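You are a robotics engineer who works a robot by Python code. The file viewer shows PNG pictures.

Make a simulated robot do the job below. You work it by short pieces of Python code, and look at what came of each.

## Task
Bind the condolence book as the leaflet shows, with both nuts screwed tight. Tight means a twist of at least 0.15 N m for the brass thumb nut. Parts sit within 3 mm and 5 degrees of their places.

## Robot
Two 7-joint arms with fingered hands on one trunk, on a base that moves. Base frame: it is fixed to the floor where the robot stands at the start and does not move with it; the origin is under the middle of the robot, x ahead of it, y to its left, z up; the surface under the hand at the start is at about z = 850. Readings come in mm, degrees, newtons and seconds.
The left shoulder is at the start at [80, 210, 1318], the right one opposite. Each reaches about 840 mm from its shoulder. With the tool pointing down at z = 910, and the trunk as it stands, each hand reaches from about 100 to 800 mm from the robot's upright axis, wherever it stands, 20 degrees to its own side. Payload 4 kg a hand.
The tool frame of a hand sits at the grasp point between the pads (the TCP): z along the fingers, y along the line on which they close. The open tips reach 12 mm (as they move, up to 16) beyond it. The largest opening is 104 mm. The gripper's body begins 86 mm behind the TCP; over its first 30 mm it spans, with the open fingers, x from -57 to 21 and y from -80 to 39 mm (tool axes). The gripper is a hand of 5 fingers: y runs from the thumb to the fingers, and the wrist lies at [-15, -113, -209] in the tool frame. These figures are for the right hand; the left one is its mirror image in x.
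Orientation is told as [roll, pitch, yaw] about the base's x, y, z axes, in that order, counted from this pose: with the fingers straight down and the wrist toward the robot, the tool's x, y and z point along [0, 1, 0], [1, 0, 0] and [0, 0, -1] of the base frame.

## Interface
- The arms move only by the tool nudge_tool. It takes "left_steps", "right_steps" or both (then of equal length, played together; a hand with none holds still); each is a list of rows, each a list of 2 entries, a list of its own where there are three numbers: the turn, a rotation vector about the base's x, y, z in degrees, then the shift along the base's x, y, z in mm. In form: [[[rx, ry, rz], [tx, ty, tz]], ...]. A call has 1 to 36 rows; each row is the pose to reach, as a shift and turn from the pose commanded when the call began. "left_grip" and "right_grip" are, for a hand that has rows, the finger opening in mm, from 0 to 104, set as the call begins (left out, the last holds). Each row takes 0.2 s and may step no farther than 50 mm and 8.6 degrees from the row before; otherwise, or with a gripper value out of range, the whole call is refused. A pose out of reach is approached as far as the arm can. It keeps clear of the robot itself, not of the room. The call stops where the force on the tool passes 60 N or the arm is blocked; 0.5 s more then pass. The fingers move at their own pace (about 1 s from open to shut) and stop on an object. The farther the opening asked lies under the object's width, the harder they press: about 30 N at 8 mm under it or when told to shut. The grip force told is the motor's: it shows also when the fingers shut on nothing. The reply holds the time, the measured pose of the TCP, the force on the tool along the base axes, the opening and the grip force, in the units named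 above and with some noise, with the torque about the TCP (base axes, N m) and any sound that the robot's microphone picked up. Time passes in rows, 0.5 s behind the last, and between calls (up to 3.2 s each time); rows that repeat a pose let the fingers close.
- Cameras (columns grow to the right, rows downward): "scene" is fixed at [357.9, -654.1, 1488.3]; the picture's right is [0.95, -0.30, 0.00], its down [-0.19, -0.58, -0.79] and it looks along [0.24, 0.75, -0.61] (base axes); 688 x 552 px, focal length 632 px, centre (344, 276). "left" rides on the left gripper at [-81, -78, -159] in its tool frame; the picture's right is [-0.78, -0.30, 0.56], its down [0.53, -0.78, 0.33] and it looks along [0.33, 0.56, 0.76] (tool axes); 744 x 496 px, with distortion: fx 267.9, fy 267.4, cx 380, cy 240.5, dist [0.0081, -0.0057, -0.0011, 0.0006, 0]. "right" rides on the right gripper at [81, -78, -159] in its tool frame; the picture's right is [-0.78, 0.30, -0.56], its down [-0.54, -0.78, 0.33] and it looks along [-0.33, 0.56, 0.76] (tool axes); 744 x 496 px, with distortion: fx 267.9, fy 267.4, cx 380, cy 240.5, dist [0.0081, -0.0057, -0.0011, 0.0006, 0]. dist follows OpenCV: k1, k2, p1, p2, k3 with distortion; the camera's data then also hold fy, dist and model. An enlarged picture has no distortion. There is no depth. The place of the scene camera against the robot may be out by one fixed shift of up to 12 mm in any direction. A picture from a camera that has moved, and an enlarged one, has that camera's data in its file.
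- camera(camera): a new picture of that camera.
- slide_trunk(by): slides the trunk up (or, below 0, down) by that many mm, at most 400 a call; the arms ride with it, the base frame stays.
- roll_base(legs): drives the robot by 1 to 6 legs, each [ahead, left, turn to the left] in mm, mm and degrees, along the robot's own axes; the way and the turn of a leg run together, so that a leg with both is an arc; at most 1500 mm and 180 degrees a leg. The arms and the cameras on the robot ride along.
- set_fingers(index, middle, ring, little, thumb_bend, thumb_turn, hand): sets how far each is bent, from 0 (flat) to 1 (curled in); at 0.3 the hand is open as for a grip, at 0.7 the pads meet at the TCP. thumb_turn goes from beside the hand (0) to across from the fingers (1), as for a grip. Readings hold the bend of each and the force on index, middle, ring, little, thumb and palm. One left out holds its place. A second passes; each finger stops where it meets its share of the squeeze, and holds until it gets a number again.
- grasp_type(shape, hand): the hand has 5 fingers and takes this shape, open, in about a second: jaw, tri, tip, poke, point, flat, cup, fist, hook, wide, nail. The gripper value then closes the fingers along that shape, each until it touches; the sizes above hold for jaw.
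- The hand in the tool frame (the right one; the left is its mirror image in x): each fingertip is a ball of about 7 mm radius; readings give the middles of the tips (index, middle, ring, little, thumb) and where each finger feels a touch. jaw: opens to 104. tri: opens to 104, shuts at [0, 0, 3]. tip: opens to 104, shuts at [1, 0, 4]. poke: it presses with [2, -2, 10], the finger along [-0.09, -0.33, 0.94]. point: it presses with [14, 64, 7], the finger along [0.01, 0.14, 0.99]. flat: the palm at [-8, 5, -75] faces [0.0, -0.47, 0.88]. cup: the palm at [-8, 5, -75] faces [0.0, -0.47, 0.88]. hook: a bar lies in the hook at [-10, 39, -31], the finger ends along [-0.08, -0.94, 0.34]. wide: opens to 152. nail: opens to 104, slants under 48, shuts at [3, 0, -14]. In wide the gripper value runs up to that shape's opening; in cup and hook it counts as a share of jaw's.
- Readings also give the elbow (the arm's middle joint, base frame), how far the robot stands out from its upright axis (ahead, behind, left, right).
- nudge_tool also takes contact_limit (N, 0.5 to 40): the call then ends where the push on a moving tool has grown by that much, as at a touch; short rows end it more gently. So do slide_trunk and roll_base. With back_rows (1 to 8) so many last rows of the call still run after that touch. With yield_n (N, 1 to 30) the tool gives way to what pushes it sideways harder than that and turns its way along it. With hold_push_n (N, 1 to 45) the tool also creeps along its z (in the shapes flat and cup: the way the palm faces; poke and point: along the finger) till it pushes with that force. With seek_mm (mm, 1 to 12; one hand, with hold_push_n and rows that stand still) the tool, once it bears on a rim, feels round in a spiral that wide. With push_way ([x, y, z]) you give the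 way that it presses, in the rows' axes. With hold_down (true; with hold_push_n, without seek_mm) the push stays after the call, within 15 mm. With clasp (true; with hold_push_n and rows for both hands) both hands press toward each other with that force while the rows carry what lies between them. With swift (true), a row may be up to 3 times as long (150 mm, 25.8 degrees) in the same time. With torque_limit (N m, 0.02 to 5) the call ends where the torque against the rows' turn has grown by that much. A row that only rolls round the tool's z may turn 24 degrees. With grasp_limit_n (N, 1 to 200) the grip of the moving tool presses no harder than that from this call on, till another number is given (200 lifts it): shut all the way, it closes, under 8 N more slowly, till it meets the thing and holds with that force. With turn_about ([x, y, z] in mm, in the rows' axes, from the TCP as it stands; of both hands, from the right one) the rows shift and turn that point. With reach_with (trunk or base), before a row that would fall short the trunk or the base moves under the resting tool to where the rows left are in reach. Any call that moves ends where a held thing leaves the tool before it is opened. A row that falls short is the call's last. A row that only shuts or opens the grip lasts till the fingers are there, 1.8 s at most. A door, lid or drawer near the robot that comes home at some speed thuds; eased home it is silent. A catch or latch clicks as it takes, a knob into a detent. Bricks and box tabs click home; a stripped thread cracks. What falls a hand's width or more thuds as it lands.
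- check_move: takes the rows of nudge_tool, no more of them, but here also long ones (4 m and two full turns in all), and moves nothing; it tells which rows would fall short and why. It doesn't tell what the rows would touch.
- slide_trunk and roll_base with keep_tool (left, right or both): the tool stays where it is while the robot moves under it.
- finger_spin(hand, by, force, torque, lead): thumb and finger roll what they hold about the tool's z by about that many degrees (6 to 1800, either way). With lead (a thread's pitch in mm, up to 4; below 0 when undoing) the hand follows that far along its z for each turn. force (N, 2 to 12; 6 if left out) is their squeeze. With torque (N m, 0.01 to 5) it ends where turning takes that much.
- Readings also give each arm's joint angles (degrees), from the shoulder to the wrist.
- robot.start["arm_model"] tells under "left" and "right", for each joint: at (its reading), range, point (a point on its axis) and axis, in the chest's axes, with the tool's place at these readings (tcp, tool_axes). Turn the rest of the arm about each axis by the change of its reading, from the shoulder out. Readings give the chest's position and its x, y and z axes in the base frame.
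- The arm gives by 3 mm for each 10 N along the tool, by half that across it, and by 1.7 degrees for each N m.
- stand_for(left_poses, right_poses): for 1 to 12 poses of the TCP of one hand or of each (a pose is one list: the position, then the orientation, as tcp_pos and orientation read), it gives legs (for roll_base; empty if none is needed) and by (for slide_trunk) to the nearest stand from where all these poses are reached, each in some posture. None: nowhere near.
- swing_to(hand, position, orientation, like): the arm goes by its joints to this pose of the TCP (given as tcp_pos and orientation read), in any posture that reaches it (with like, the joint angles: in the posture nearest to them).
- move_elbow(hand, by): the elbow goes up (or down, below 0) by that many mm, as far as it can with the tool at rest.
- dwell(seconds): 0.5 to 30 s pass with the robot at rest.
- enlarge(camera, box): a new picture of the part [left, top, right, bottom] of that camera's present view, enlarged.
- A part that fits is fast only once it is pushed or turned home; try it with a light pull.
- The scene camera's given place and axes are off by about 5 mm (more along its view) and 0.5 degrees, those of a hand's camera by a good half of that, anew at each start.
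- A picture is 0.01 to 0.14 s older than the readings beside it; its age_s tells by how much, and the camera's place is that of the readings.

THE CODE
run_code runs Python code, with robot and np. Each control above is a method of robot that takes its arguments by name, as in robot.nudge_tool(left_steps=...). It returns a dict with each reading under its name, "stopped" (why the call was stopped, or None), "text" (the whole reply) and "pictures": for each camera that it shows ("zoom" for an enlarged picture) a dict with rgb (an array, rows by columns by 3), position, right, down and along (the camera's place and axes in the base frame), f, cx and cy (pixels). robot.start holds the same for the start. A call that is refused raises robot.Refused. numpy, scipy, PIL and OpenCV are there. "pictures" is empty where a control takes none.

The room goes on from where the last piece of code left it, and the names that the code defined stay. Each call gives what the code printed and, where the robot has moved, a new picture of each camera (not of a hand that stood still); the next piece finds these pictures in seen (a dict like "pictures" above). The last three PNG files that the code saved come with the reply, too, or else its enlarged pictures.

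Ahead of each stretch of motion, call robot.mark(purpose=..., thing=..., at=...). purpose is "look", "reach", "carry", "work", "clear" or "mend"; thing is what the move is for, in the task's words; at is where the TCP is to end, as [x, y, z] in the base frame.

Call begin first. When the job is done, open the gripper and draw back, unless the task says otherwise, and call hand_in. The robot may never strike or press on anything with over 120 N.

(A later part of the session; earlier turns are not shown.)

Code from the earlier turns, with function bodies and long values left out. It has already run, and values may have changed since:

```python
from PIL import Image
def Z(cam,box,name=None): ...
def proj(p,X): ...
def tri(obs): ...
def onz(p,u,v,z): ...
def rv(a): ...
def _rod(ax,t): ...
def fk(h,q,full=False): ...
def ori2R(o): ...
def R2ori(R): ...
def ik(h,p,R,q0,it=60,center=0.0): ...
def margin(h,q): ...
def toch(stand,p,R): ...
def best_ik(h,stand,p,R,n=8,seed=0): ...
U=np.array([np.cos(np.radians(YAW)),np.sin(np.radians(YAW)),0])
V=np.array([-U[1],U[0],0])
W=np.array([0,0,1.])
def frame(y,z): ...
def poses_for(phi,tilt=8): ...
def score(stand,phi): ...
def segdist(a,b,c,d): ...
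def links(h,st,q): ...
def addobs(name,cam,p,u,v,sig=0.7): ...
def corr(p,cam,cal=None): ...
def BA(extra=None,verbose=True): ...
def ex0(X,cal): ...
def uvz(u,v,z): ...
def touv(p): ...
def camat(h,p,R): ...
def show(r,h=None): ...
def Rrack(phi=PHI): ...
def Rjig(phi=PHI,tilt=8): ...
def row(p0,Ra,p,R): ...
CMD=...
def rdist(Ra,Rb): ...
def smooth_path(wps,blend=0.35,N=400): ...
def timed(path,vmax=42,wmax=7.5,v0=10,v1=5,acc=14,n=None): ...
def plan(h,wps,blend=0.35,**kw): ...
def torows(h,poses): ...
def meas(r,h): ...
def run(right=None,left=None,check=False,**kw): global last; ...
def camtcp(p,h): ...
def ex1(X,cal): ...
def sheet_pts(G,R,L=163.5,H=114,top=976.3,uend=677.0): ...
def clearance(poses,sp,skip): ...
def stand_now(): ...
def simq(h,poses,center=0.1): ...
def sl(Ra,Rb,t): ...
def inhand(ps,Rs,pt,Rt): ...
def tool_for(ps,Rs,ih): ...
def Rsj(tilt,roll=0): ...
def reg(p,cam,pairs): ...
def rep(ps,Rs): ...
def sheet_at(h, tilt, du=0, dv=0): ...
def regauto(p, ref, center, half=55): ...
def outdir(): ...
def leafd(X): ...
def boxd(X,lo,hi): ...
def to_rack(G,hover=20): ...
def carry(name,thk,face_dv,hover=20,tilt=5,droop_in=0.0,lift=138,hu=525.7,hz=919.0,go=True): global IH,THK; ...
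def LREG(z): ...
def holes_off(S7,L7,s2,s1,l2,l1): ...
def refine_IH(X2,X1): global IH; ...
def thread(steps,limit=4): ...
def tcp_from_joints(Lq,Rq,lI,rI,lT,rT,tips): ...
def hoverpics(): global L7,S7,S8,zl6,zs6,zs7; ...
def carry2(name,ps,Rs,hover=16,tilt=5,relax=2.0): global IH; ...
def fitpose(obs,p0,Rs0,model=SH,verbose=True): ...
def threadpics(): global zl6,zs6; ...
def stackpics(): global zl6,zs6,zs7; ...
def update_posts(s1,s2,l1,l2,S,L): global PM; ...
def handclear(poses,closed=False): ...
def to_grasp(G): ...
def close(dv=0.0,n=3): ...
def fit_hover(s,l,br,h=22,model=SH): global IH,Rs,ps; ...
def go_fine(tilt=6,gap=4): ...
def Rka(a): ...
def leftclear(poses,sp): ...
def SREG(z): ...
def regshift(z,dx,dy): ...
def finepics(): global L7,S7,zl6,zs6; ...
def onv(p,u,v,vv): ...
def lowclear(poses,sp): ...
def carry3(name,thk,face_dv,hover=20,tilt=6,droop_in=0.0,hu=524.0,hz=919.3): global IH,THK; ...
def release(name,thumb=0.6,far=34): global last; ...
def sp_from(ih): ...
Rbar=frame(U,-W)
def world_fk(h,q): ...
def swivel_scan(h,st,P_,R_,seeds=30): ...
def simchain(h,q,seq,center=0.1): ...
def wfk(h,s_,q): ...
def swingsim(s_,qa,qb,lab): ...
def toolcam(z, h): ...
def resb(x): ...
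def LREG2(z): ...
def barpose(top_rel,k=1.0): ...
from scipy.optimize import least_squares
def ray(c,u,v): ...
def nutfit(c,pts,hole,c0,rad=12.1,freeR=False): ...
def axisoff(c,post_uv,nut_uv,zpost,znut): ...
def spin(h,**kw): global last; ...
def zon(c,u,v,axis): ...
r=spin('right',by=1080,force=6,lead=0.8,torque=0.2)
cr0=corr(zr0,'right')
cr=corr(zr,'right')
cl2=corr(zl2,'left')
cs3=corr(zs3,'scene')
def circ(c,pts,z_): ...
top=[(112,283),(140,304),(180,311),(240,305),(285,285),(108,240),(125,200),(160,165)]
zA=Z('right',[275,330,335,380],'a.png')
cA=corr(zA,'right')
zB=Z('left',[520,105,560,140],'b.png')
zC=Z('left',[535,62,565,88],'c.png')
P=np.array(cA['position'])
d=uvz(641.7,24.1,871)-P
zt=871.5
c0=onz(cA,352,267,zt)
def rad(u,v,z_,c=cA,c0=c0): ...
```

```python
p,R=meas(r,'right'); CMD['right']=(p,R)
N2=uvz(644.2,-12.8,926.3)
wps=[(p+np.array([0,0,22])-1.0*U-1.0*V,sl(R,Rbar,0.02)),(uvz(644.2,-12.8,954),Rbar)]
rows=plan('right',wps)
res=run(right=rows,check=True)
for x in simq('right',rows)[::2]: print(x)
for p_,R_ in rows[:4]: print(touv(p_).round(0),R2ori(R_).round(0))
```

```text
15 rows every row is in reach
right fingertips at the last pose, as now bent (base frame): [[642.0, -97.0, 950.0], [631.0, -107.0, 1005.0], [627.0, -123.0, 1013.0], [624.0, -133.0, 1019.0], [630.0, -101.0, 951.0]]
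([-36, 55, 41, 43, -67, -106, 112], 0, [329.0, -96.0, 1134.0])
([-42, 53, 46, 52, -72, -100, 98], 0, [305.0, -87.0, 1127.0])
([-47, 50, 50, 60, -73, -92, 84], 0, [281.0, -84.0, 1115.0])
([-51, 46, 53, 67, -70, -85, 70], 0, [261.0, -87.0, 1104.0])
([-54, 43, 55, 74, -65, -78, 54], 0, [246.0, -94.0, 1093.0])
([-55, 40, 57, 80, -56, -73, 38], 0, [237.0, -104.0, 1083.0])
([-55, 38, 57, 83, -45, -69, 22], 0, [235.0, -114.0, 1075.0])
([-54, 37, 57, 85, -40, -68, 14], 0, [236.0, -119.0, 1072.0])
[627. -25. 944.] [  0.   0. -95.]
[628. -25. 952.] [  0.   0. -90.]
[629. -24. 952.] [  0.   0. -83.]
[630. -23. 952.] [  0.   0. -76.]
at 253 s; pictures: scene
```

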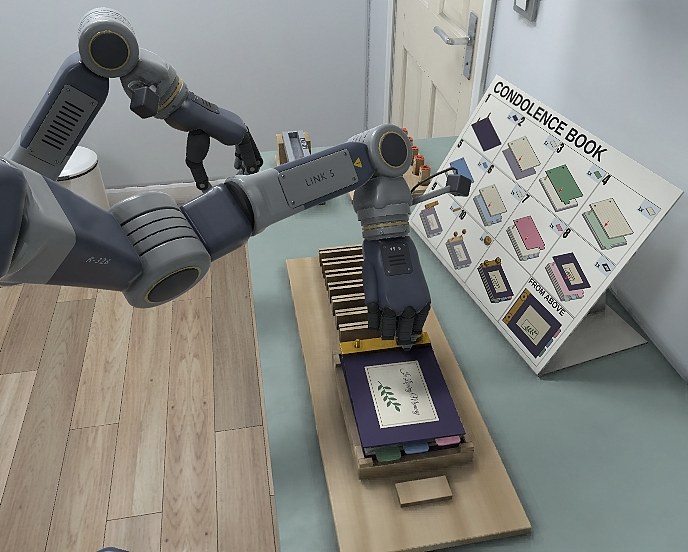

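```python
robot.mark(purpose='mend',thing='brass thumb nut',at=list(map(float,uvz(644.2,-12.8,929.5))))
r=run(right=rows)
r=robot.grasp_type(shape='tri',hand='right'); last=r
show(r,'right')
zr=Z('right',[310,240,434,323],'a.png'); zl2=Z('left',[530,50,580,95],'b.png'); zs3=Z('scene',[390,305,440,355],'c.png')
```

```text
right uvz [644.6 -12.  954.4] err [0.4 0.8 0.4] [-0.09  0.11  0.  ] F [-0.3, -0.8, -0.9] T [-0.02, 0.01, 0.01] w 0.0 g 8.4 [0.0, 0.0, 0.0, 0.1, 0.1, 0.0]
   q [-37.1, 28.2, 29.3, 84.8, -29.8, -75.8, 25.0] elbow [256.4, -177.5, 1045.2]
stopped None t 256.8 {"right joints allow a turn about the tool's z of": [110.0, -160.0]}
stopped : None
time : 257.9
right_tcp_pos : [637.4, -98.3, 954.5]
right_orientation : [-0.1, 0.1, -7.8]
right_contact_force : [-0.2, 1.1, -0.4]
right_torque : [0.02, -0.02, 0.03]
right_width : 94.6
right_grip_force : 0.0
right_finger forces : [0.1, 0.1, 0.0, 0.0, 0.0, 0.0]
right_fingertips : [[7.8, 52.1, 4.6], [-8.9, 51.4, 3.6], [-25.1, -7.6, -56.2], [-37.1, -8.4, -61.7], [1.1, -56.7, 2.8]]
right_joint angles : [-37.1, 28.3, 29.3, 84.8, -29.9, -75.8, 25.1]
right_elbow : [256.4, -177.5, 1045.2]
robot x, y, heading : [56.5, -94.0, 12.2]
chest position : [61.3, -92.4, 1319.0]
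at 259 s; pictures: scene, right, a.png, b.png, c.png
```

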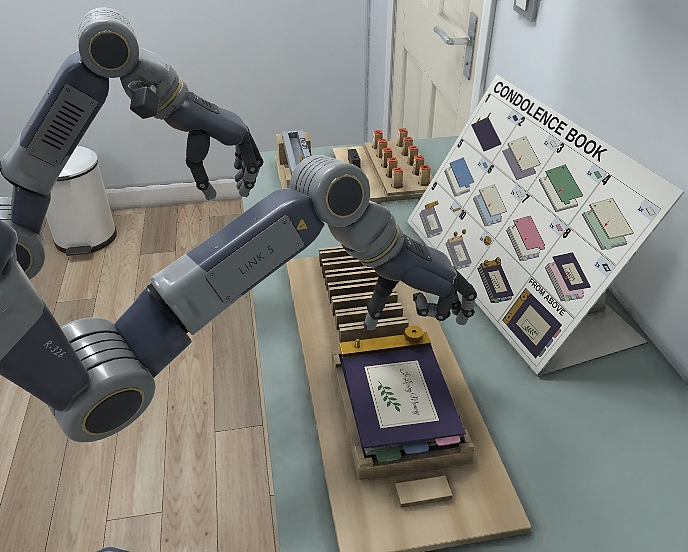

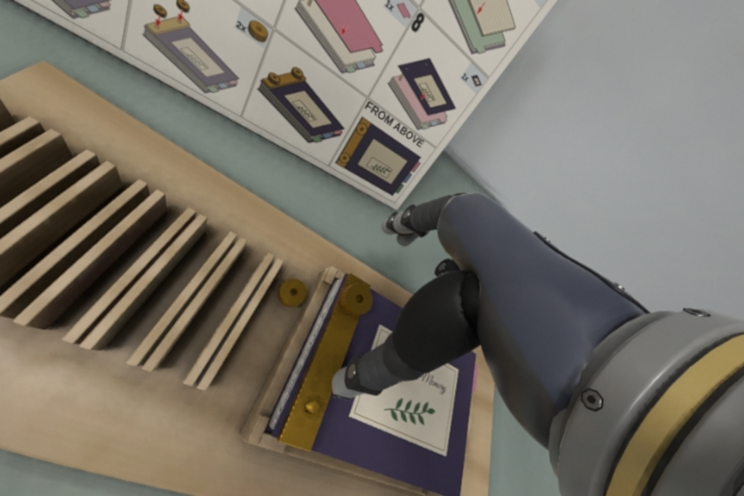

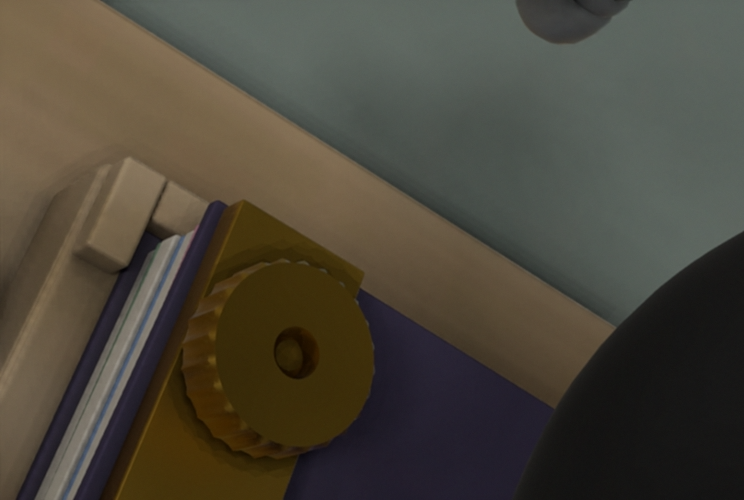

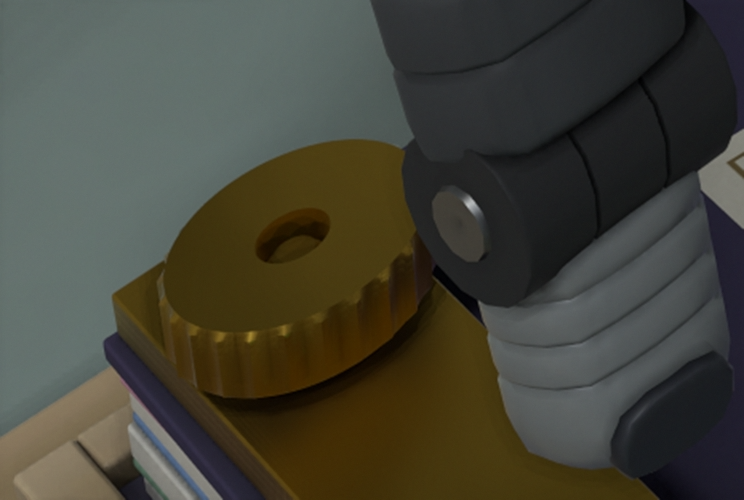

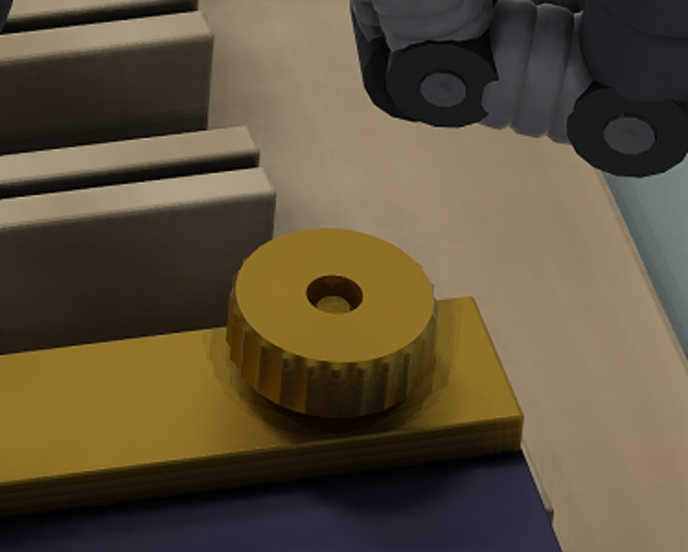

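```python
cr=corr(zr,'right'); cl2=corr(zl2,'left'); cs3=corr(zs3,'scene')
for nm,obs in [('nut RL',[(cr,297,352),(cl2,293,236)]),('nut RS',[(cr,297,352),(cs3,335,293)]),('nut LS',[(cl2,293,236),(cs3,335,293)]),
  ('cornerF RL',[(cr,244,200),(cl2,112,294)]),('cornerF RS',[(cr,244,200),(cs3,471,296)]),('cornerF LS',[(cl2,112,294),(cs3,471,296)]),('cornerN RS',[(cr,364,271),(cs3,522,417)])]:
    x,e=tri(obs); print(nm,touv(x),e)
t=toolcam(zr,'right')
print([onz(t,297,352,z_).round(1) for z_ in (24,26,28,30)])
print('tip depth S', zon(cs3,333,306,onz(cs3,335,293,926.3)))
```

```text
nut RL [645.33 -14.05 924.69] [0.15, 0.15]
nut RS [643.53 -12.31 928.9 ] [0.09, 0.09]
nut LS [642.88 -12.41 928.16] [0.87, 0.87]
cornerF RL [667.19  -3.63 911.08] [0.04, 0.04]
cornerF RS [664.68  -1.95 915.75] [0.19, 0.19]
cornerF LS [664.02  -2.09 915.07] [0.76, 0.76]
cornerN RS [664.91 -23.67 915.68] [0.33, 0.33]
[array([ 0.5, -1.1, 24. ]), array([-0.4, -0.3, 26. ]), array([-1.3,  0.6, 28. ]), array([-2.2,  1.4, 30. ])]
tip depth S (924.16, 0.09)
at 259 s; pictures: none, as the robot has not moved
```

```python
p,R=CMD['right']
q=p-0.3*U-0.3*V-25.5*W
rows=[(p+(q-p)*f,R) for f in (0.15,0.4,0.7,0.92,1.0)]
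r=run(right=rows,right_grip=40,grasp_limit_n=20)
show(r,'right')
zr=Z('right',[310,240,434,323],'a.png'); zl2=Z('left',[530,50,580,95],'b.png'); zs3=Z('scene',[390,305,440,355],'c.png')
```

```text
right uvz [642.7 -12.8 928.1] err [-1.2  0.3 -0.4] [-0.09  0.11 -0.1 ] F [-0.5, 0.5, 0.7] T [-0.03, -0.01, -0.03] w 37.4 g 0.0 [0.0, 0.1, 0.0, 0.0, 0.1, 0.1]
   q [-37.2, 26.0, 29.4, 82.4, -29.4, -72.0, 27.2] elbow [251.5, -189.7, 1042.4]
stopped None t 262.9 {"right joints allow a turn about the tool's z of": [110.0, -150.0]}
stopped : None
time : 262.9
right_tcp_pos : [635.2, -98.8, 928.1]
right_orientation : [-0.1, 0.1, -7.8]
right_contact_force : [-0.5, 0.5, 0.7]
right_torque : [-0.03, -0.01, -0.03]
right_width : 37.4
right_grip_force : 0.0
right_finger forces : [0.0, 0.1, 0.0, 0.0, 0.1, 0.1]
right_fingertips : [[9.4, 23.9, 3.5], [-8.8, 24.5, 3.7], [-24.9, -6.2, -56.6], [-35.9, -7.8, -63.3], [-0.2, -23.6, 2.0]]
right_joint angles : [-37.2, 26.0, 29.4, 82.4, -29.4, -72.0, 27.2]
right_elbow : [251.5, -189.7, 1042.4]
robot x, y, heading : [56.5, -94.0, 12.2]
chest position : [61.3, -92.4, 1319.0]
right joints allow a turn about the tool's z of : [110.0, -150.0]
at 263 s; pictures: scene, right, a.png, b.png, c.png
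```

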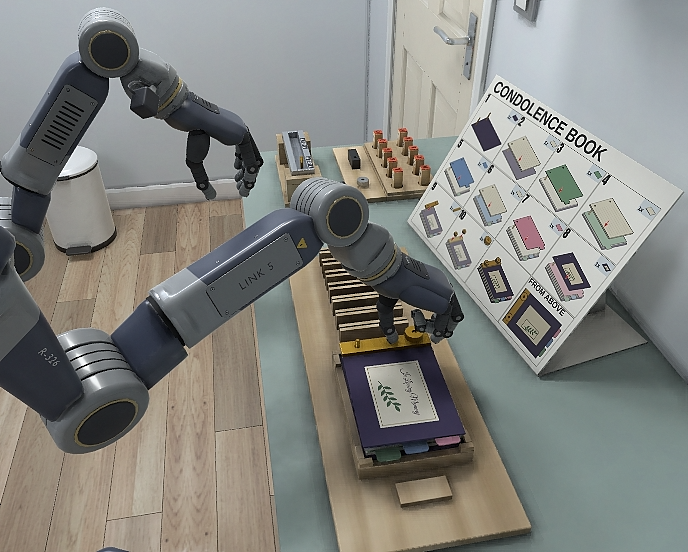

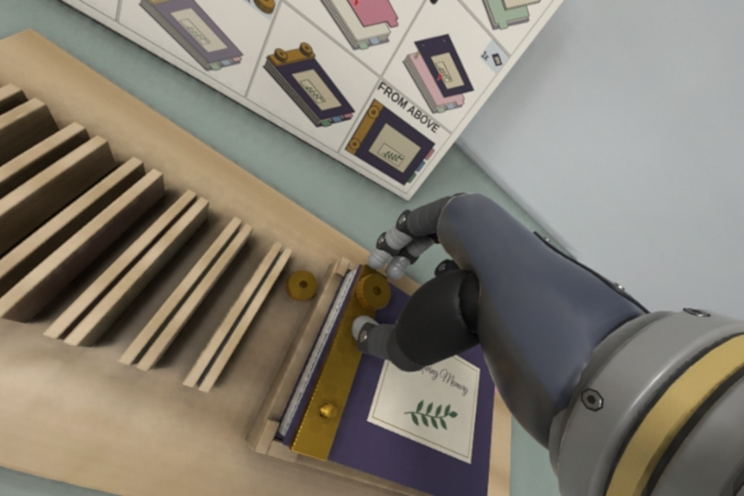

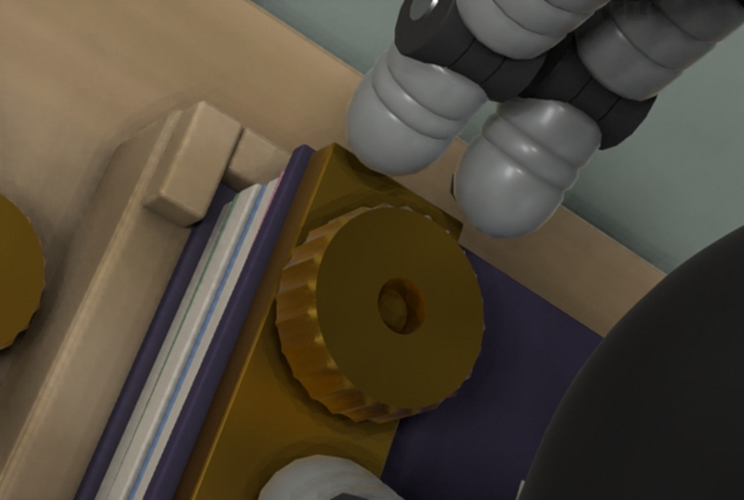

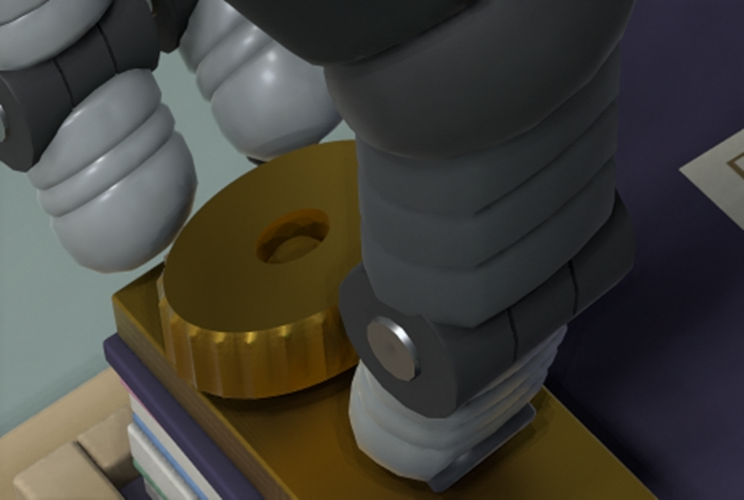

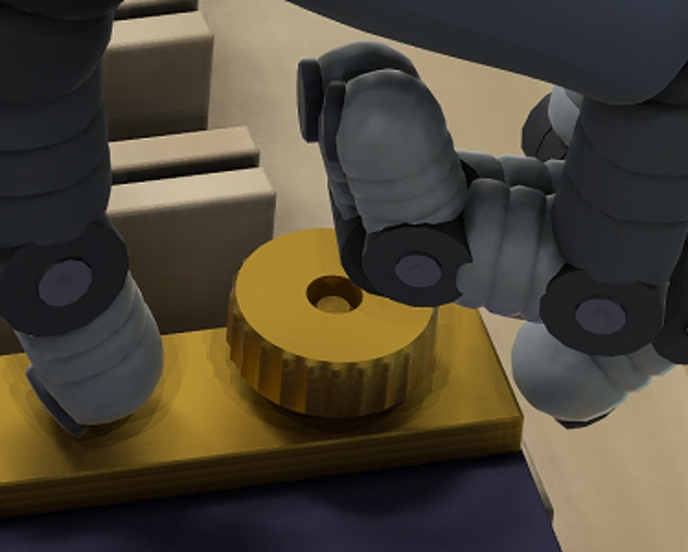

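```python
cr=corr(zr,'right'); cl2=corr(zl2,'left'); cs3=corr(zs3,'scene')
n,e=tri([(cr,401,306),(cl2,293,236),(cs3,335,293)]); print('nut',touv(n),e)
nRL,e=tri([(cr,401,306),(cl2,293,236)]); nRS,e=tri([(cr,401,306),(cs3,335,293)]); nLS,e=tri([(cl2,293,236),(cs3,335,293)])
x,e=tri([(cr,396,127),(cl2,122,203)]); print('index RL',touv(x)-touv(nRL),e)
x,e=tri([(cr,504,188),(cl2,283,93)]); print('middle RL',touv(x)-touv(nRL),e)
x,e=tri([(cr,504,188),(cs3,568,365)]); print('middle RS',touv(x)-touv(nRS),e)
x,e=tri([(cl2,440,398),(cs3,101,364)]); print('thumb LS',touv(x)-touv(nLS),e)
t=toolcam(zr,'right')
print([onz(t,401,306,z_).round(1) for z_ in (-2,-1,0,1,2)])
```

```text
nut [643.16 -12.29 928.02] [0.41, 1.1, 0.73]
index RL [23.53  7.2  -4.3 ] [0.11, 0.11]
middle RL [ 24.98 -10.81  -4.91] [0.52, 0.52]
middle RS [ 25.74 -11.64  -5.62] [0.57, 0.57]
thumb LS [-28.09  -1.31  -4.48] [0.46, 0.46]
[array([ 1.6, -0.5, -2. ]), array([ 1.1,  0. , -1. ]), array([0.6, 0.5, 0. ]), array([0.1, 1. , 1. ]), array([-0.4,  1.5,  2. ])]
at 263 s; pictures: none, as the robot has not moved
```

```python
p,R=CMD['right']
q=p+0.5*U+1.5*V
robot.mark(purpose='work',thing='brass thumb nut',at=list(map(float,q)))
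r=run(right=[(q,R)]*5,right_grip=0,grasp_limit_n=20)
show(r,'right')
zr=Z('right',[310,240,434,323],'a.png'); zl2=Z('left',[530,50,580,95],'b.png'); zs3=Z('scene',[390,305,440,355],'c.png')
```

```text
right uvz [643.3 -10.3 929.9] err [-1.1  1.3  1.4] [ 0.01  0.1  -0.1 ] F [-1.9, 1.7, -0.7] T [-0.02, -0.02, -0.04] w 20.5 g 15.2 [8.0, 2.5, 0.0, 0.0, 11.1, 0.1]
   q [-37.2, 26.3, 29.3, 82.0, -29.6, -71.9, 27.4] elbow [249.0, -187.1, 1042.1]
stopped None t 264.4 {'left_mean force': [-0.07, 0.02, 0.28], 'right_mean force': [-0.22, 0.47, 0.36], 'right_touch': [[7.1, 10.5, 5.4], [-5.6, 11.1, 2.2], None, None, [-0.6, -12.4, 1.8]], "right joints allow a turn about the tool's z of": [100.0, -150.0]}
stopped : None
time : 264.4
right_tcp_pos : [636.1, -96.4, 929.9]
right_orientation : [0.0, 0.1, -7.8]
right_contact_force : [-1.9, 1.7, -0.7]
right_torque : [-0.02, -0.02, -0.04]
right_width : 20.5
right_grip_force : 15.2
right_finger forces : [8.0, 2.5, 0.0, 0.0, 11.1, 0.1]
right_fingertips : [[7.5, 14.8, 4.2], [-9.7, 16.0, 2.1], [-25.2, -7.3, -58.8], [-35.7, -8.1, -64.3], [0.0, -17.6, 2.3]]
right_joint angles : [-37.2, 26.3, 29.3, 82.0, -29.6, -71.9, 27.4]
right_elbow : [249.0, -187.1, 1042.1]
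robot x, y, heading : [56.5, -94.0, 12.2]
chest position : [60.5, -92.5, 1319.6]
left_mean force : [-0.07, 0.02, 0.28]
right_mean force : [-0.22, 0.47, 0.36]
right_touch : [[7.1, 10.5, 5.4], [-5.6, 11.1, 2.2], None, None, [-0.6, -12.4, 1.8]]
right joints allow a turn about the tool's z of : [100.0, -150.0]
at 264 s; pictures: scene, right, a.png, b.png, c.png
```

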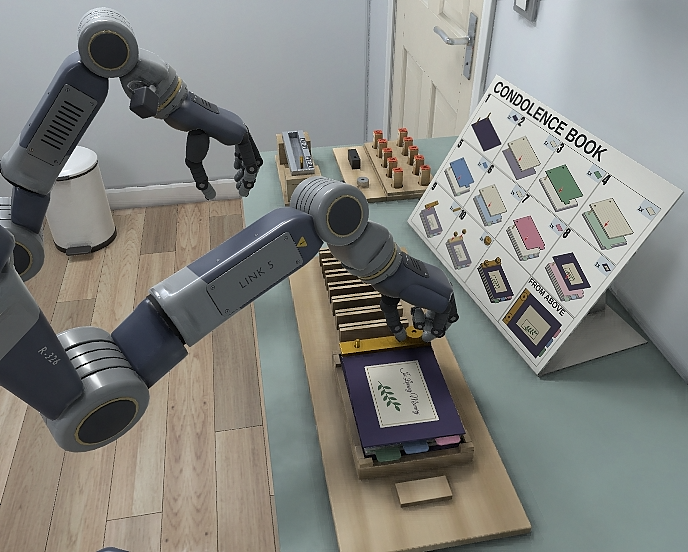

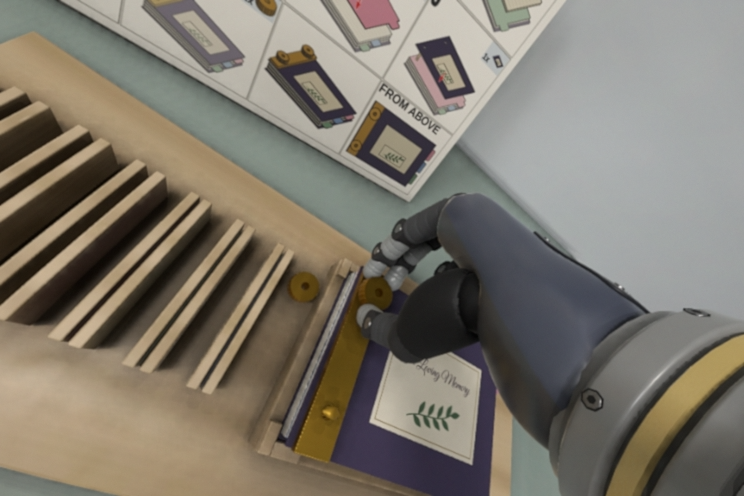

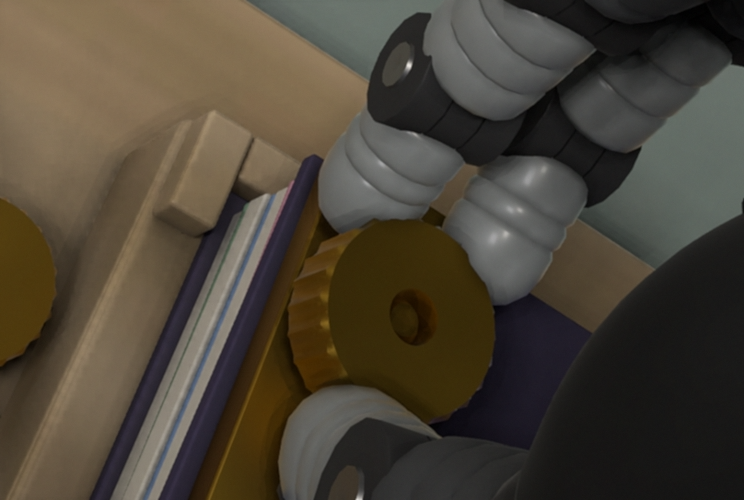

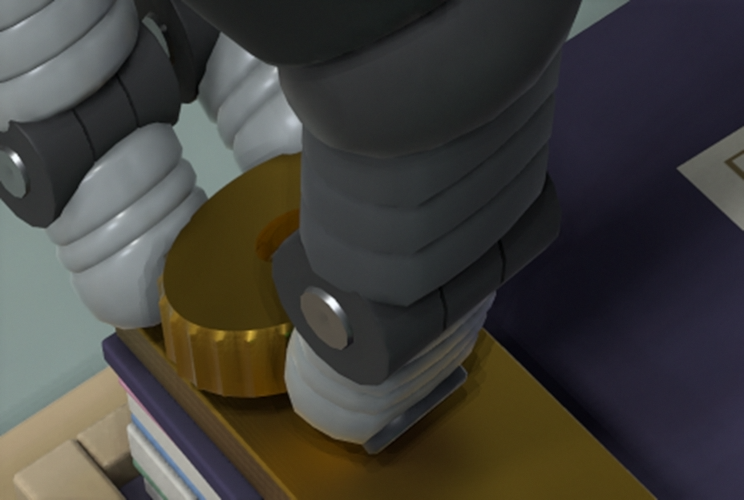

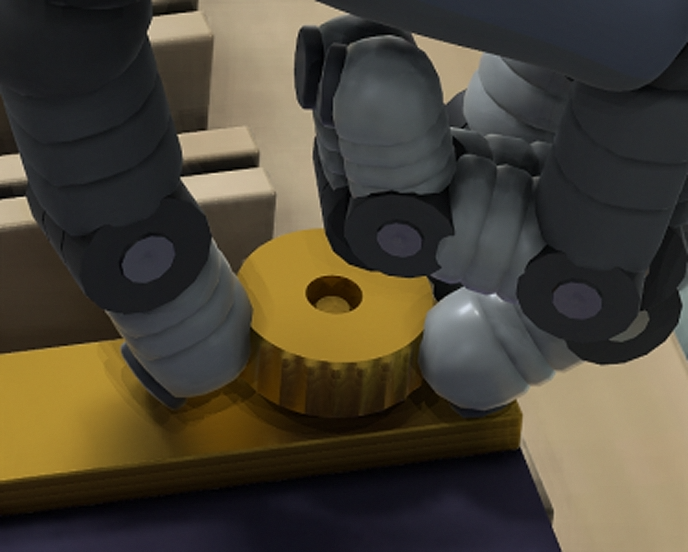

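```python
from scipy.spatial.transform import Rotation as Rot
def turnrows(h,ctool,angs,dz=0.0):
    p,R=CMD[h]; c=p+R@np.array([ctool[0],ctool[1],0]); out=[]
    for a in angs:
        Q=Rot.from_rotvec(np.radians(a)*W).as_matrix()
        out.append((c+Q@(p-c)+W*dz*a/360.,Q@R))
    return out
t=toolcam(zr,'right'); print(onz(t,413,317,0))
rows=turnrows('right',(-1.1,-0.4),[-3*k for k in range(1,26)],dz=1.5)
r=run(right=rows,torque_limit=0.22)
show(r,'right')
zr=Z('right',[310,240,434,323],'a.png'); zl2=Z('left',[530,50,580,95],'b.png'); zs3=Z('scene',[390,305,440,355],'c.png')
```

```text
[-1.4   0.11  0.  ]
right uvz [643.1 -10.4 928.5] err [-2.1  2.4  0.3] [ 0.16 -0.26 48.  ] F [-1.8, 1.2, 1.8] T [0.03, 0.0, 0.22] w 16.9 g 20.1 [13.7, 6.5, 0.1, 0.0, 20.0, 0.0]
   q [-40.2, 33.3, 29.5, 72.3, -47.1, -81.2, 57.7] elbow [265.9, -155.9, 1057.0]
stopped stopped in row 10 (right hand): the torque grew by the amount asked; the commanded pose is now the measured one t 267.9 {'right_touch': [[6.9, 9.4, 3.7], [-8.6, 11.9, 1.9], None, None, [-1.3, -12.5, 3.0]], "right joints allow a turn about the tool's z of": [80.0, -180.0], 'stopped in row 10 (right hand)': 'the torque grew by the amount asked; the commanded pose is now the measured one'}
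stopped : stopped in row 10 (right hand): the torque grew by the amount asked; the commanded pose is now the measured one
time : 267.9
right_tcp_pos : [635.9, -96.5, 928.5]
right_orientation : [0.3, 0.0, -34.7]
right_contact_force : [-1.8, 1.2, 1.8]
right_torque : [0.03, 0.0, 0.22]
right_width : 16.9
right_grip_force : 20.1
right_finger forces : [13.7, 6.5, 0.1, 0.0, 20.0, 0.0]
right_fingertips : [[8.6, 13.6, 4.0], [-9.7, 16.0, 2.1], [-24.9, -4.7, -65.6], [-37.6, -6.0, -71.6], [-1.9, -17.3, 1.6]]
right_joint angles : [-40.2, 33.3, 29.5, 72.3, -47.1, -81.2, 57.7]
right_elbow : [265.9, -155.9, 1057.0]
robot x, y, heading : [56.5, -94.0, 12.2]
chest position : [60.4, -92.5, 1319.6]
right_touch : [[6.9, 9.4, 3.7], [-8.6, 11.9, 1.9], None, None, [-1.3, -12.5, 3.0]]
right joints allow a turn about the tool's z of : [80.0, -180.0]
stopped in row 10 (right hand) : the torque grew by the amount asked; the commanded pose is now the measured one
at 268 s; pictures: scene, right, a.png, b.png, c.png
```

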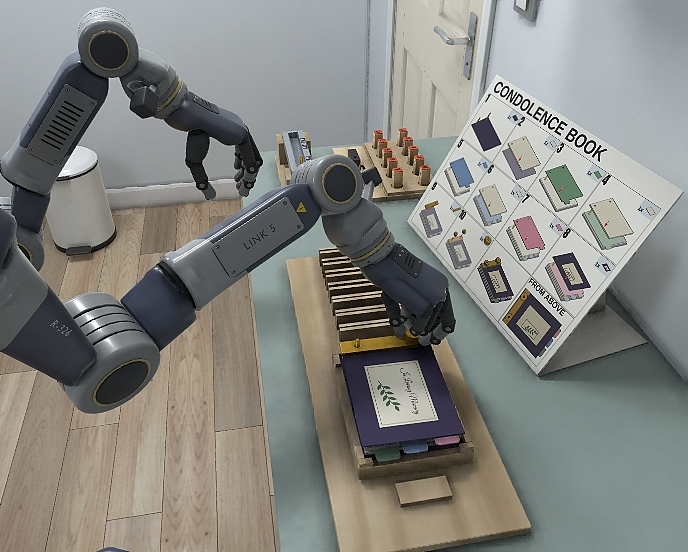

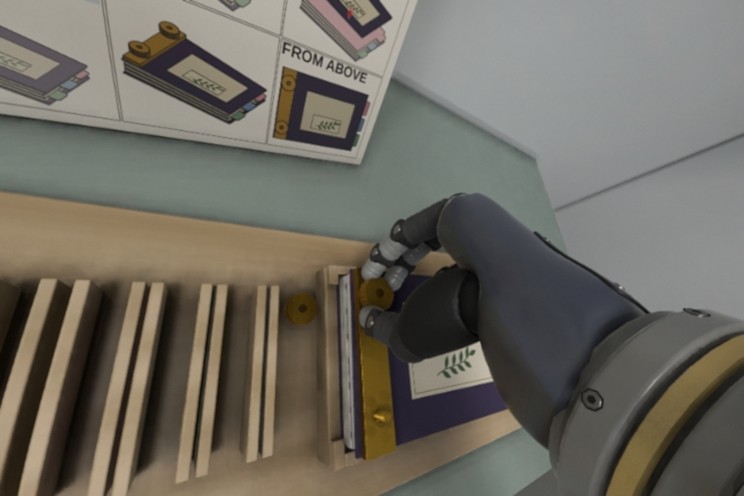

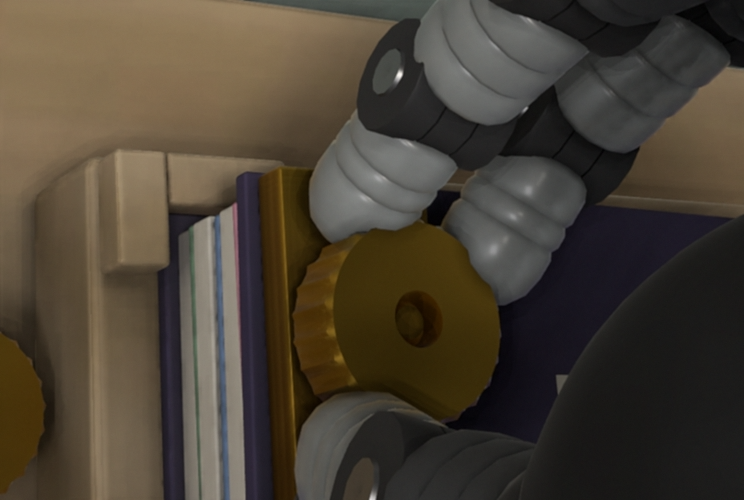

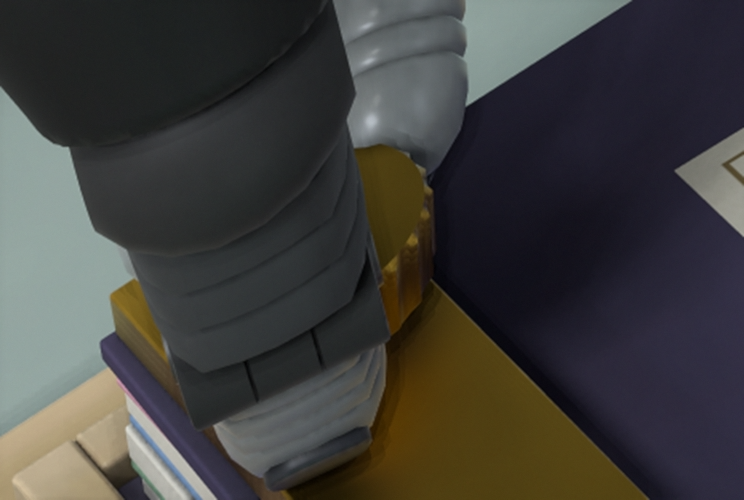

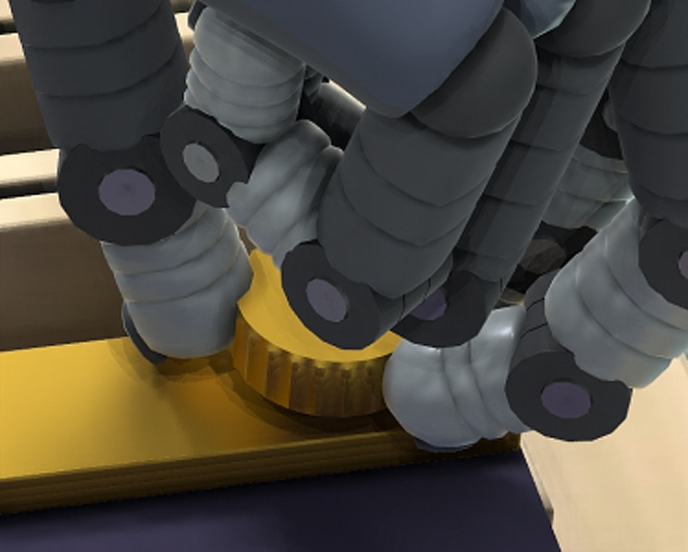

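```python
rows=turnrows('right',(-1.5,-0.4),[-2*k for k in range(1,9)])
r=run(right=rows,torque_limit=0.07)
show(r,'right')
zr=Z('right',[310,240,434,323],'a.png'); zl2=Z('left',[530,50,580,95],'b.png'); zs3=Z('scene',[390,305,440,355],'c.png')
```

```text
right uvz [646.9 -13.  929.4] err [ 3.5 -2.3  0.9] [-0.09 -0.2  -0.3 ] F [6.3, -2.9, 0.2] T [0.0, 0.0, 0.08] w 3.5 g 20.5 [0.0, 7.5, 0.1, 0.0, 0.0, 0.0]
   q [-39.5, 39.3, 30.1, 63.9, -54.5, -88.0, 73.6] elbow [282.2, -136.6, 1076.8]
stopped None t 269.9 {'right_touch': [None, [-9.1, 4.1, 2.7], None, None, None], "right joints allow a turn about the tool's z of": [60.0, -190.0]}
stopped : None
time : 269.9
right_tcp_pos : [639.3, -99.6, 929.4]
right_orientation : [0.4, -0.2, -51.0]
right_contact_force : [6.3, -2.9, 0.2]
right_torque : [0.0, 0.0, 0.08]
right_width : 3.5
right_grip_force : 20.5
right_finger forces : [0.0, 7.5, 0.1, 0.0, 0.0, 0.0]
right_fingertips : [[8.7, 4.8, 4.1], [-9.6, 8.5, 2.8], [-24.9, -4.7, -65.6], [-37.6, -6.0, -71.6], [9.8, 2.3, -1.7]]
right_joint angles : [-39.5, 39.3, 30.1, 63.9, -54.5, -88.0, 73.6]
right_elbow : [282.2, -136.6, 1076.8]
robot x, y, heading : [56.5, -94.1, 12.2]
chest position : [62.0, -92.2, 1319.9]
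right_touch : [None, [-9.1, 4.1, 2.7], None, None, None]
right joints allow a turn about the tool's z of : [60.0, -190.0]
at 270 s; pictures: scene, right, a.png, b.png, c.png
```

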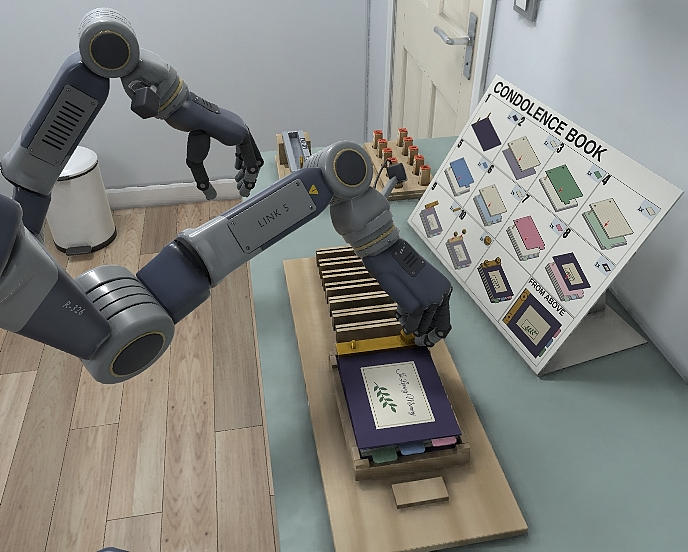

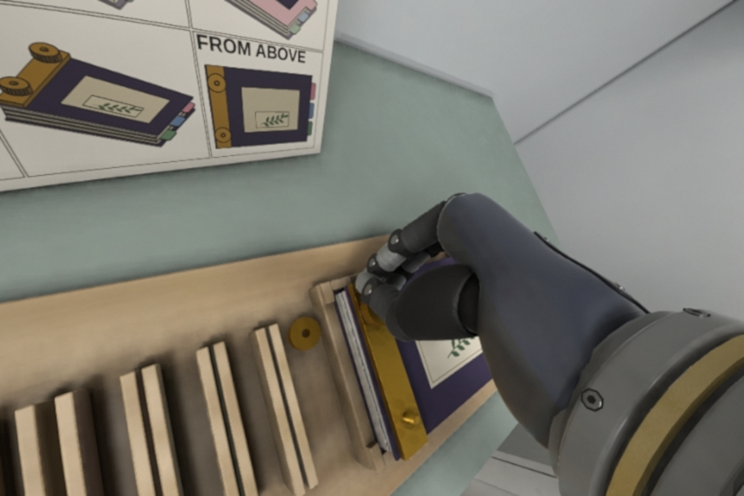

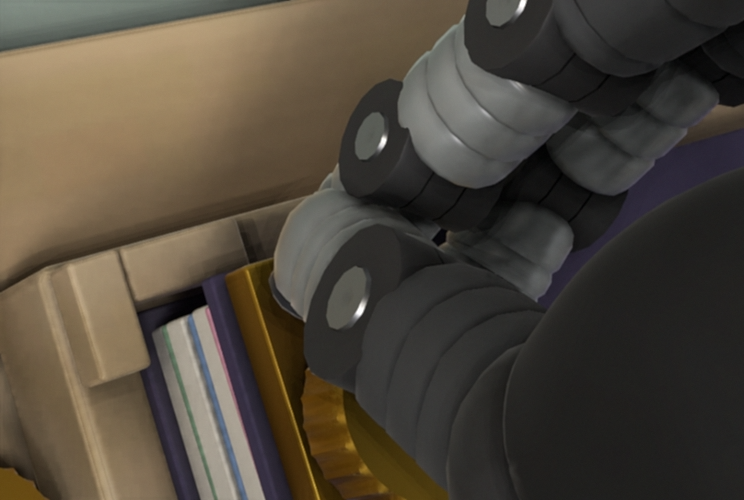

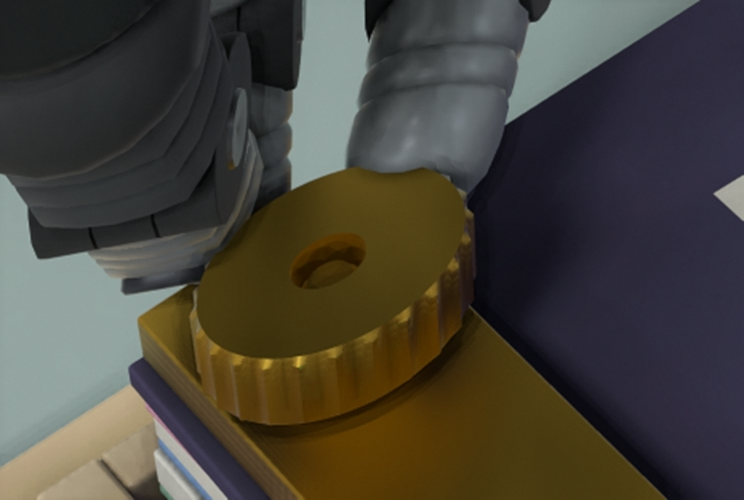

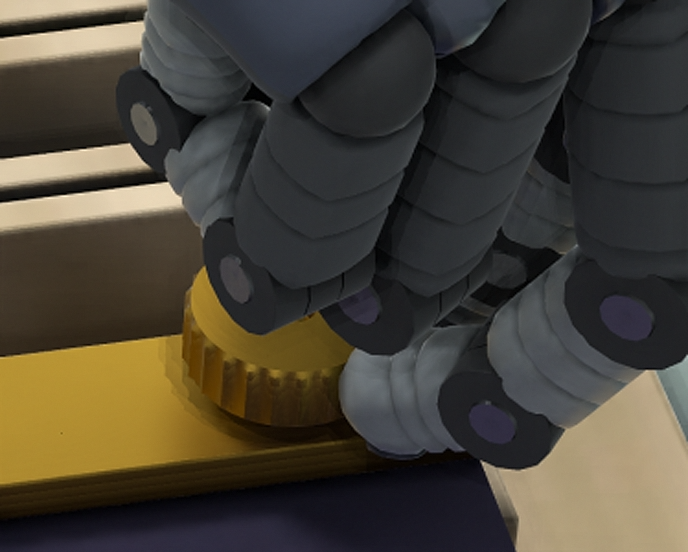

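```python
cl2=corr(zl2,'left')
nb=onz(cl2,328,261,928); print('nut',touv(nb))
pm,Rm=meas(r,'right'); print('nut in tool',Rm.T@(nb+1.2*U-pm))
p,R=CMD['right']; print(touv(p),touv(pm))
def Ryaw(a): return Rot.from_rotvec(np.radians(a)*W).as_matrix()@Rbar
away=Rm@np.array([0.45,0.9,0])
park=(uvz(560,-265,1010),Ryaw(35))
rows=[(pm+3*away,R),(pm+7*away+3*W,R),(pm+9*away+16*W,R)]
CMDsave=CMD['right']; CMD['right']=rows[-1]
rows+=plan('right',[(pm+10*away+50*W-20*V,sl(R,park[1],0.12)),park],v0=15)
CMD['right']=CMDsave
res=run(right=rows,check=True)
for x in simq('right',rows)[::3]: print(x)
for p_,R_ in rows: print(touv(p_).round(0),R2ori(R_).round(0))
# line of sight scene->posts / right camera view at the park pose
Sc=np.array([357.9,-654.1,1488.3])
pp,RR=park
for nm,tl in [('wrist',[-15,-113,-209]),('cam',[81,-78,-159]),('palm',[-10,0,-90]),('tcp',[0,0,0])]:
    X=pp+RR@np.array(tl); 
    for T in (uvz(562,-11,926),uvz(638,-11,926)):
        d=(T-Sc)/np.linalg.norm(T-Sc); print(nm,X.round(0),round(np.linalg.norm(np.cross(X-Sc,d))),end=' | ')
    print()
for T in (uvz(562,-11,926),uvz(638,25,873)):
    t=RR.T@(T-pp)-np.array([81,-78,-159]); a=t@np.array([-.33,.56,.76]); print(380+268*(t@np.array([-.78,.3,-.56]))/a,240+268*(t@np.array([-.54,-.78,.33]))/a)
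```

```text
nut [640.35 -12.99 928.  ]
nut in tool [-3.62 -3.92  1.36]
[643.37 -10.76 928.5 ] [646.88 -13.04 929.4 ]
16 rows every row is in reach
right fingertips at the last pose, as now bent (base frame): [[521.0, -328.0, 1006.0], [533.0, -342.0, 1007.0], [527.0, -363.0, 1076.0], [532.0, -374.0, 1081.0], [517.0, -327.0, 1011.0]]
([-39, 40, 32, 63, -55, -87, 73], 0, [285.0, -135.0, 1079.0])
([-41, 41, 36, 69, -57, -86, 64], 0, [283.0, -126.0, 1084.0])
([-44, 30, 43, 93, -42, -83, 32], 0, [248.0, -159.0, 1054.0])
([-39, 19, 50, 110, -17, -84, 1], 0, [222.0, -207.0, 1032.0])
([-23, 16, 56, 116, 8, -95, -34], 0, [230.0, -227.0, 1028.0])
([-7, 19, 53, 115, 18, -107, -54], 0, [257.0, -238.0, 1032.0])
[650. -14. 929.] [  0.   0. -51.]
[654. -15. 932.] [  0.   0. -51.]
[656. -16. 945.] [  0.   0. -51.]
[656. -23. 959.] [  0.  -0. -47.]
[655. -37. 977.] [  0.  -0. -41.]
[647. -60. 983.] [  0.  -0. -34.]
[637. -83. 986.] [  0.  -0. -27.]
[ 627. -106.  989.] [  0.  -0. -20.]
[ 617. -130.  992.] [  0.  -0. -13.]
[ 607. -153.  995.] [ 0. -0. -6.]
[ 597. -177.  998.] [ 0. -0.  1.]
[ 587. -200. 1001.] [ 0. -0.  8.]
[ 577. -224. 1005.] [ 0. -0. 15.]
[ 569. -245. 1007.] [ 0. -0. 21.]
[ 563. -259. 1009.] [ 0. -0. 25.]
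[ 560. -265. 1010.] [ 0.  0. 27.]
wrist [ 426. -403. 1219.] 27 | wrist [ 426. -403. 1219.] 57 | 
cam [ 413. -301. 1169.] 64 | cam [ 413. -301. 1169.] 106 | 
palm [ 524. -347. 1100.] 74 | palm [ 524. -347. 1100.] 55 | 
tcp [ 519. -338. 1010.] 119 | tcp [ 519. -338. 1010.] 116 | 
214.1133785980639 77.2354509025071
260.73392584063157 89.06922715721595
at 270 s; pictures: scene
```

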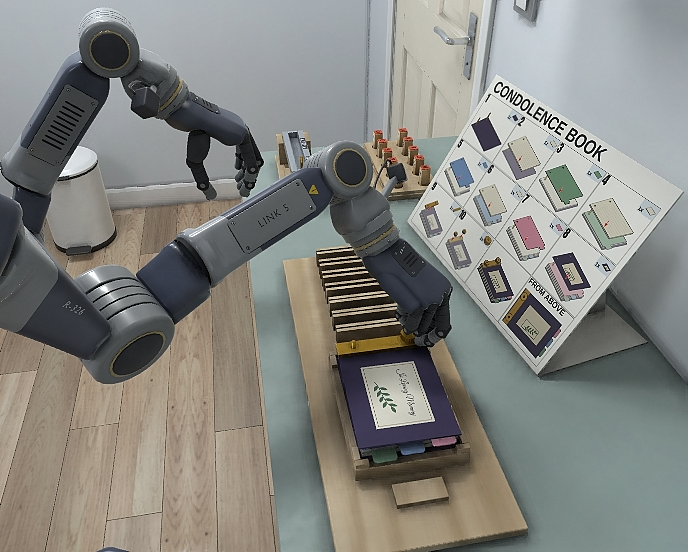

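```python
def segdist(A,B,P,Q):
    ts=np.linspace(0,1,12)[:,None]; X=A+(B-A)*ts; d=(Q-P)/np.linalg.norm(Q-P)
    return np.linalg.norm(np.cross(X-P,d),axis=1).min()
T1=uvz(562,-12,926); T2=uvz(638,-12,926)
Lcam=T1+Rbar@np.array([-81,-78,-159]); Lwr=T1+Rbar@np.array([15,-113,-209])
out=[]
for u in range(420,721,30):
  for v in range(-330,-139,30):
    for z_ in (960,1000,1040):
      for a in (-20,0,20,40,60):
        pp=uvz(u,v,z_); RR=Ryaw(a)
        wr=pp+RR@np.array([-15,-113,-209]); cam=pp+RR@np.array([81,-78,-159])
        el=np.array([230,-260,1040.])
        c=min(min(segdist(wr,pp,Sc,T)-50,segdist(cam,cam,Sc,T)-30,segdist(el,wr,Sc,T)-50) for T in (T1,T2))
        t=RR.T@(T1-pp)-np.array([81,-78,-159]); al=t@np.array([-.33,.56,.76])
        px,py=380+268*(t@np.array([-.78,.3,-.56]))/al,240+268*(t@np.array([-.54,-.78,.33]))/al
        dl=min(np.linalg.norm(cam-Lcam),np.linalg.norm(wr-Lcam),np.linalg.norm(pp-Lcam))
        if c>15 and al>0 and 60<px<340 and 40<py<450 and dl>170: out.append((round(np.linalg.norm(t)),u,v,z_,a,round(c),round(px),round(py),round(dl)))
out.sort(); print(len(out)); 
for o in out[:25]: print(o)
```

```text
56
(344, 420, -210, 960, 20, 109, 316, 66, 182)
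(349, 480, -240, 960, 40, 57, 331, 74, 181)
(352, 600, -270, 960, 60, 24, 297, 47, 207)
(353, 420, -240, 1000, 0, 98, 189, 55, 173)
(353, 510, -270, 960, 40, 41, 295, 45, 189)
(358, 420, -240, 960, 20, 117, 297, 42, 195)
(359, 570, -270, 960, 60, 25, 324, 60, 208)
(362, 480, -270, 1000, 20, 57, 219, 56, 181)
(363, 450, -240, 1000, 20, 73, 264, 77, 173)
(363, 480, -270, 1040, 0, 37, 107, 94, 170)
(368, 480, -270, 960, 40, 64, 321, 51, 205)
(376, 510, -270, 1000, 40, 21, 284, 76, 198)
(377, 450, -270, 1040, 0, 62, 135, 79, 186)
(378, 450, -270, 1000, 20, 82, 245, 53, 199)
(378, 480, -300, 1040, 0, 46, 68, 68, 189)
(381, 420, -240, 1000, 20, 98, 286, 72, 181)
(383, 570, -300, 960, 60, 43, 322, 41, 238)
(389, 450, -240, 1000, 40, 67, 338, 102, 173)
(389, 480, -270, 1040, 20, 38, 216, 86, 183)
(390, 480, -270, 1000, 40, 47, 308, 79, 196)
(392, 450, -300, 1040, 0, 71, 99, 55, 204)
(393, 420, -270, 1040, 0, 87, 159, 66, 194)
(394, 510, -300, 1040, 20, 21, 168, 67, 208)
(394, 630, -300, 1000, 60, 17, 258, 46, 248)
(396, 420, -270, 1000, 20, 106, 268, 50, 207)
at 270 s; pictures: none, as the robot has not moved
```

```python
park=(uvz(470,-255,1000),Ryaw(18))
rows=[(pm+3*away,R),(pm+7*away+3*W,R),(pm+9*away+16*W,R)]
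CMDsave=CMD['right']; CMD['right']=rows[-1]
rows+=plan('right',[(pm+10*away+50*W-15*V,sl(R,park[1],0.1)),park],v0=15)
CMD['right']=CMDsave
res=run(right=rows,check=True)
for x in simq('right',rows)[::3]: print(x)
for p_,R_ in rows: print(touv(p_).round(0),R2ori(R_).round(0))
```

```text
14 rows every row is in reach
right fingertips at the last pose, as now bent (base frame): [[436.0, -306.0, 996.0], [443.0, -323.0, 997.0], [432.0, -342.0, 1066.0], [433.0, -354.0, 1071.0], [433.0, -305.0, 1001.0]]
([-39, 40, 32, 63, -55, -87, 73], 0, [285.0, -135.0, 1079.0])
([-41, 42, 36, 69, -57, -87, 64], 0, [284.0, -125.0, 1085.0])
([-49, 24, 44, 101, -41, -87, 35], 0, [222.0, -179.0, 1040.0])
([-50, -3, 52, 125, -9, -88, 17], 0, [155.0, -300.0, 1021.0])
([-38, -29, 57, 135, 27, -79, 0], 0, [71.0, -390.0, 1062.0])
[650. -14. 929.] [  0.   0. -51.]
[654. -15. 932.] [  0.   0. -51.]
[656. -16. 945.] [  0.   0. -51.]
[656. -24. 963.] [  0.  -0. -48.]
[648. -41. 980.] [  0.  -0. -42.]
[625. -69. 983.] [  0.  -0. -35.]
[602. -97. 985.] [  0.  -0. -29.]
[ 579. -124.  988.] [  0.  -0. -22.]
[ 556. -152.  991.] [  0.  -0. -15.]
[ 533. -180.  993.] [ 0. -0. -8.]
[ 510. -207.  996.] [ 0. -0. -1.]
[ 489. -232.  998.] [ 0. -0.  5.]
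[ 476. -248.  999.] [ 0. -0.  8.]
[ 470. -255. 1000.] [ 0.  0. 10.]
at 270 s; pictures: scene
```

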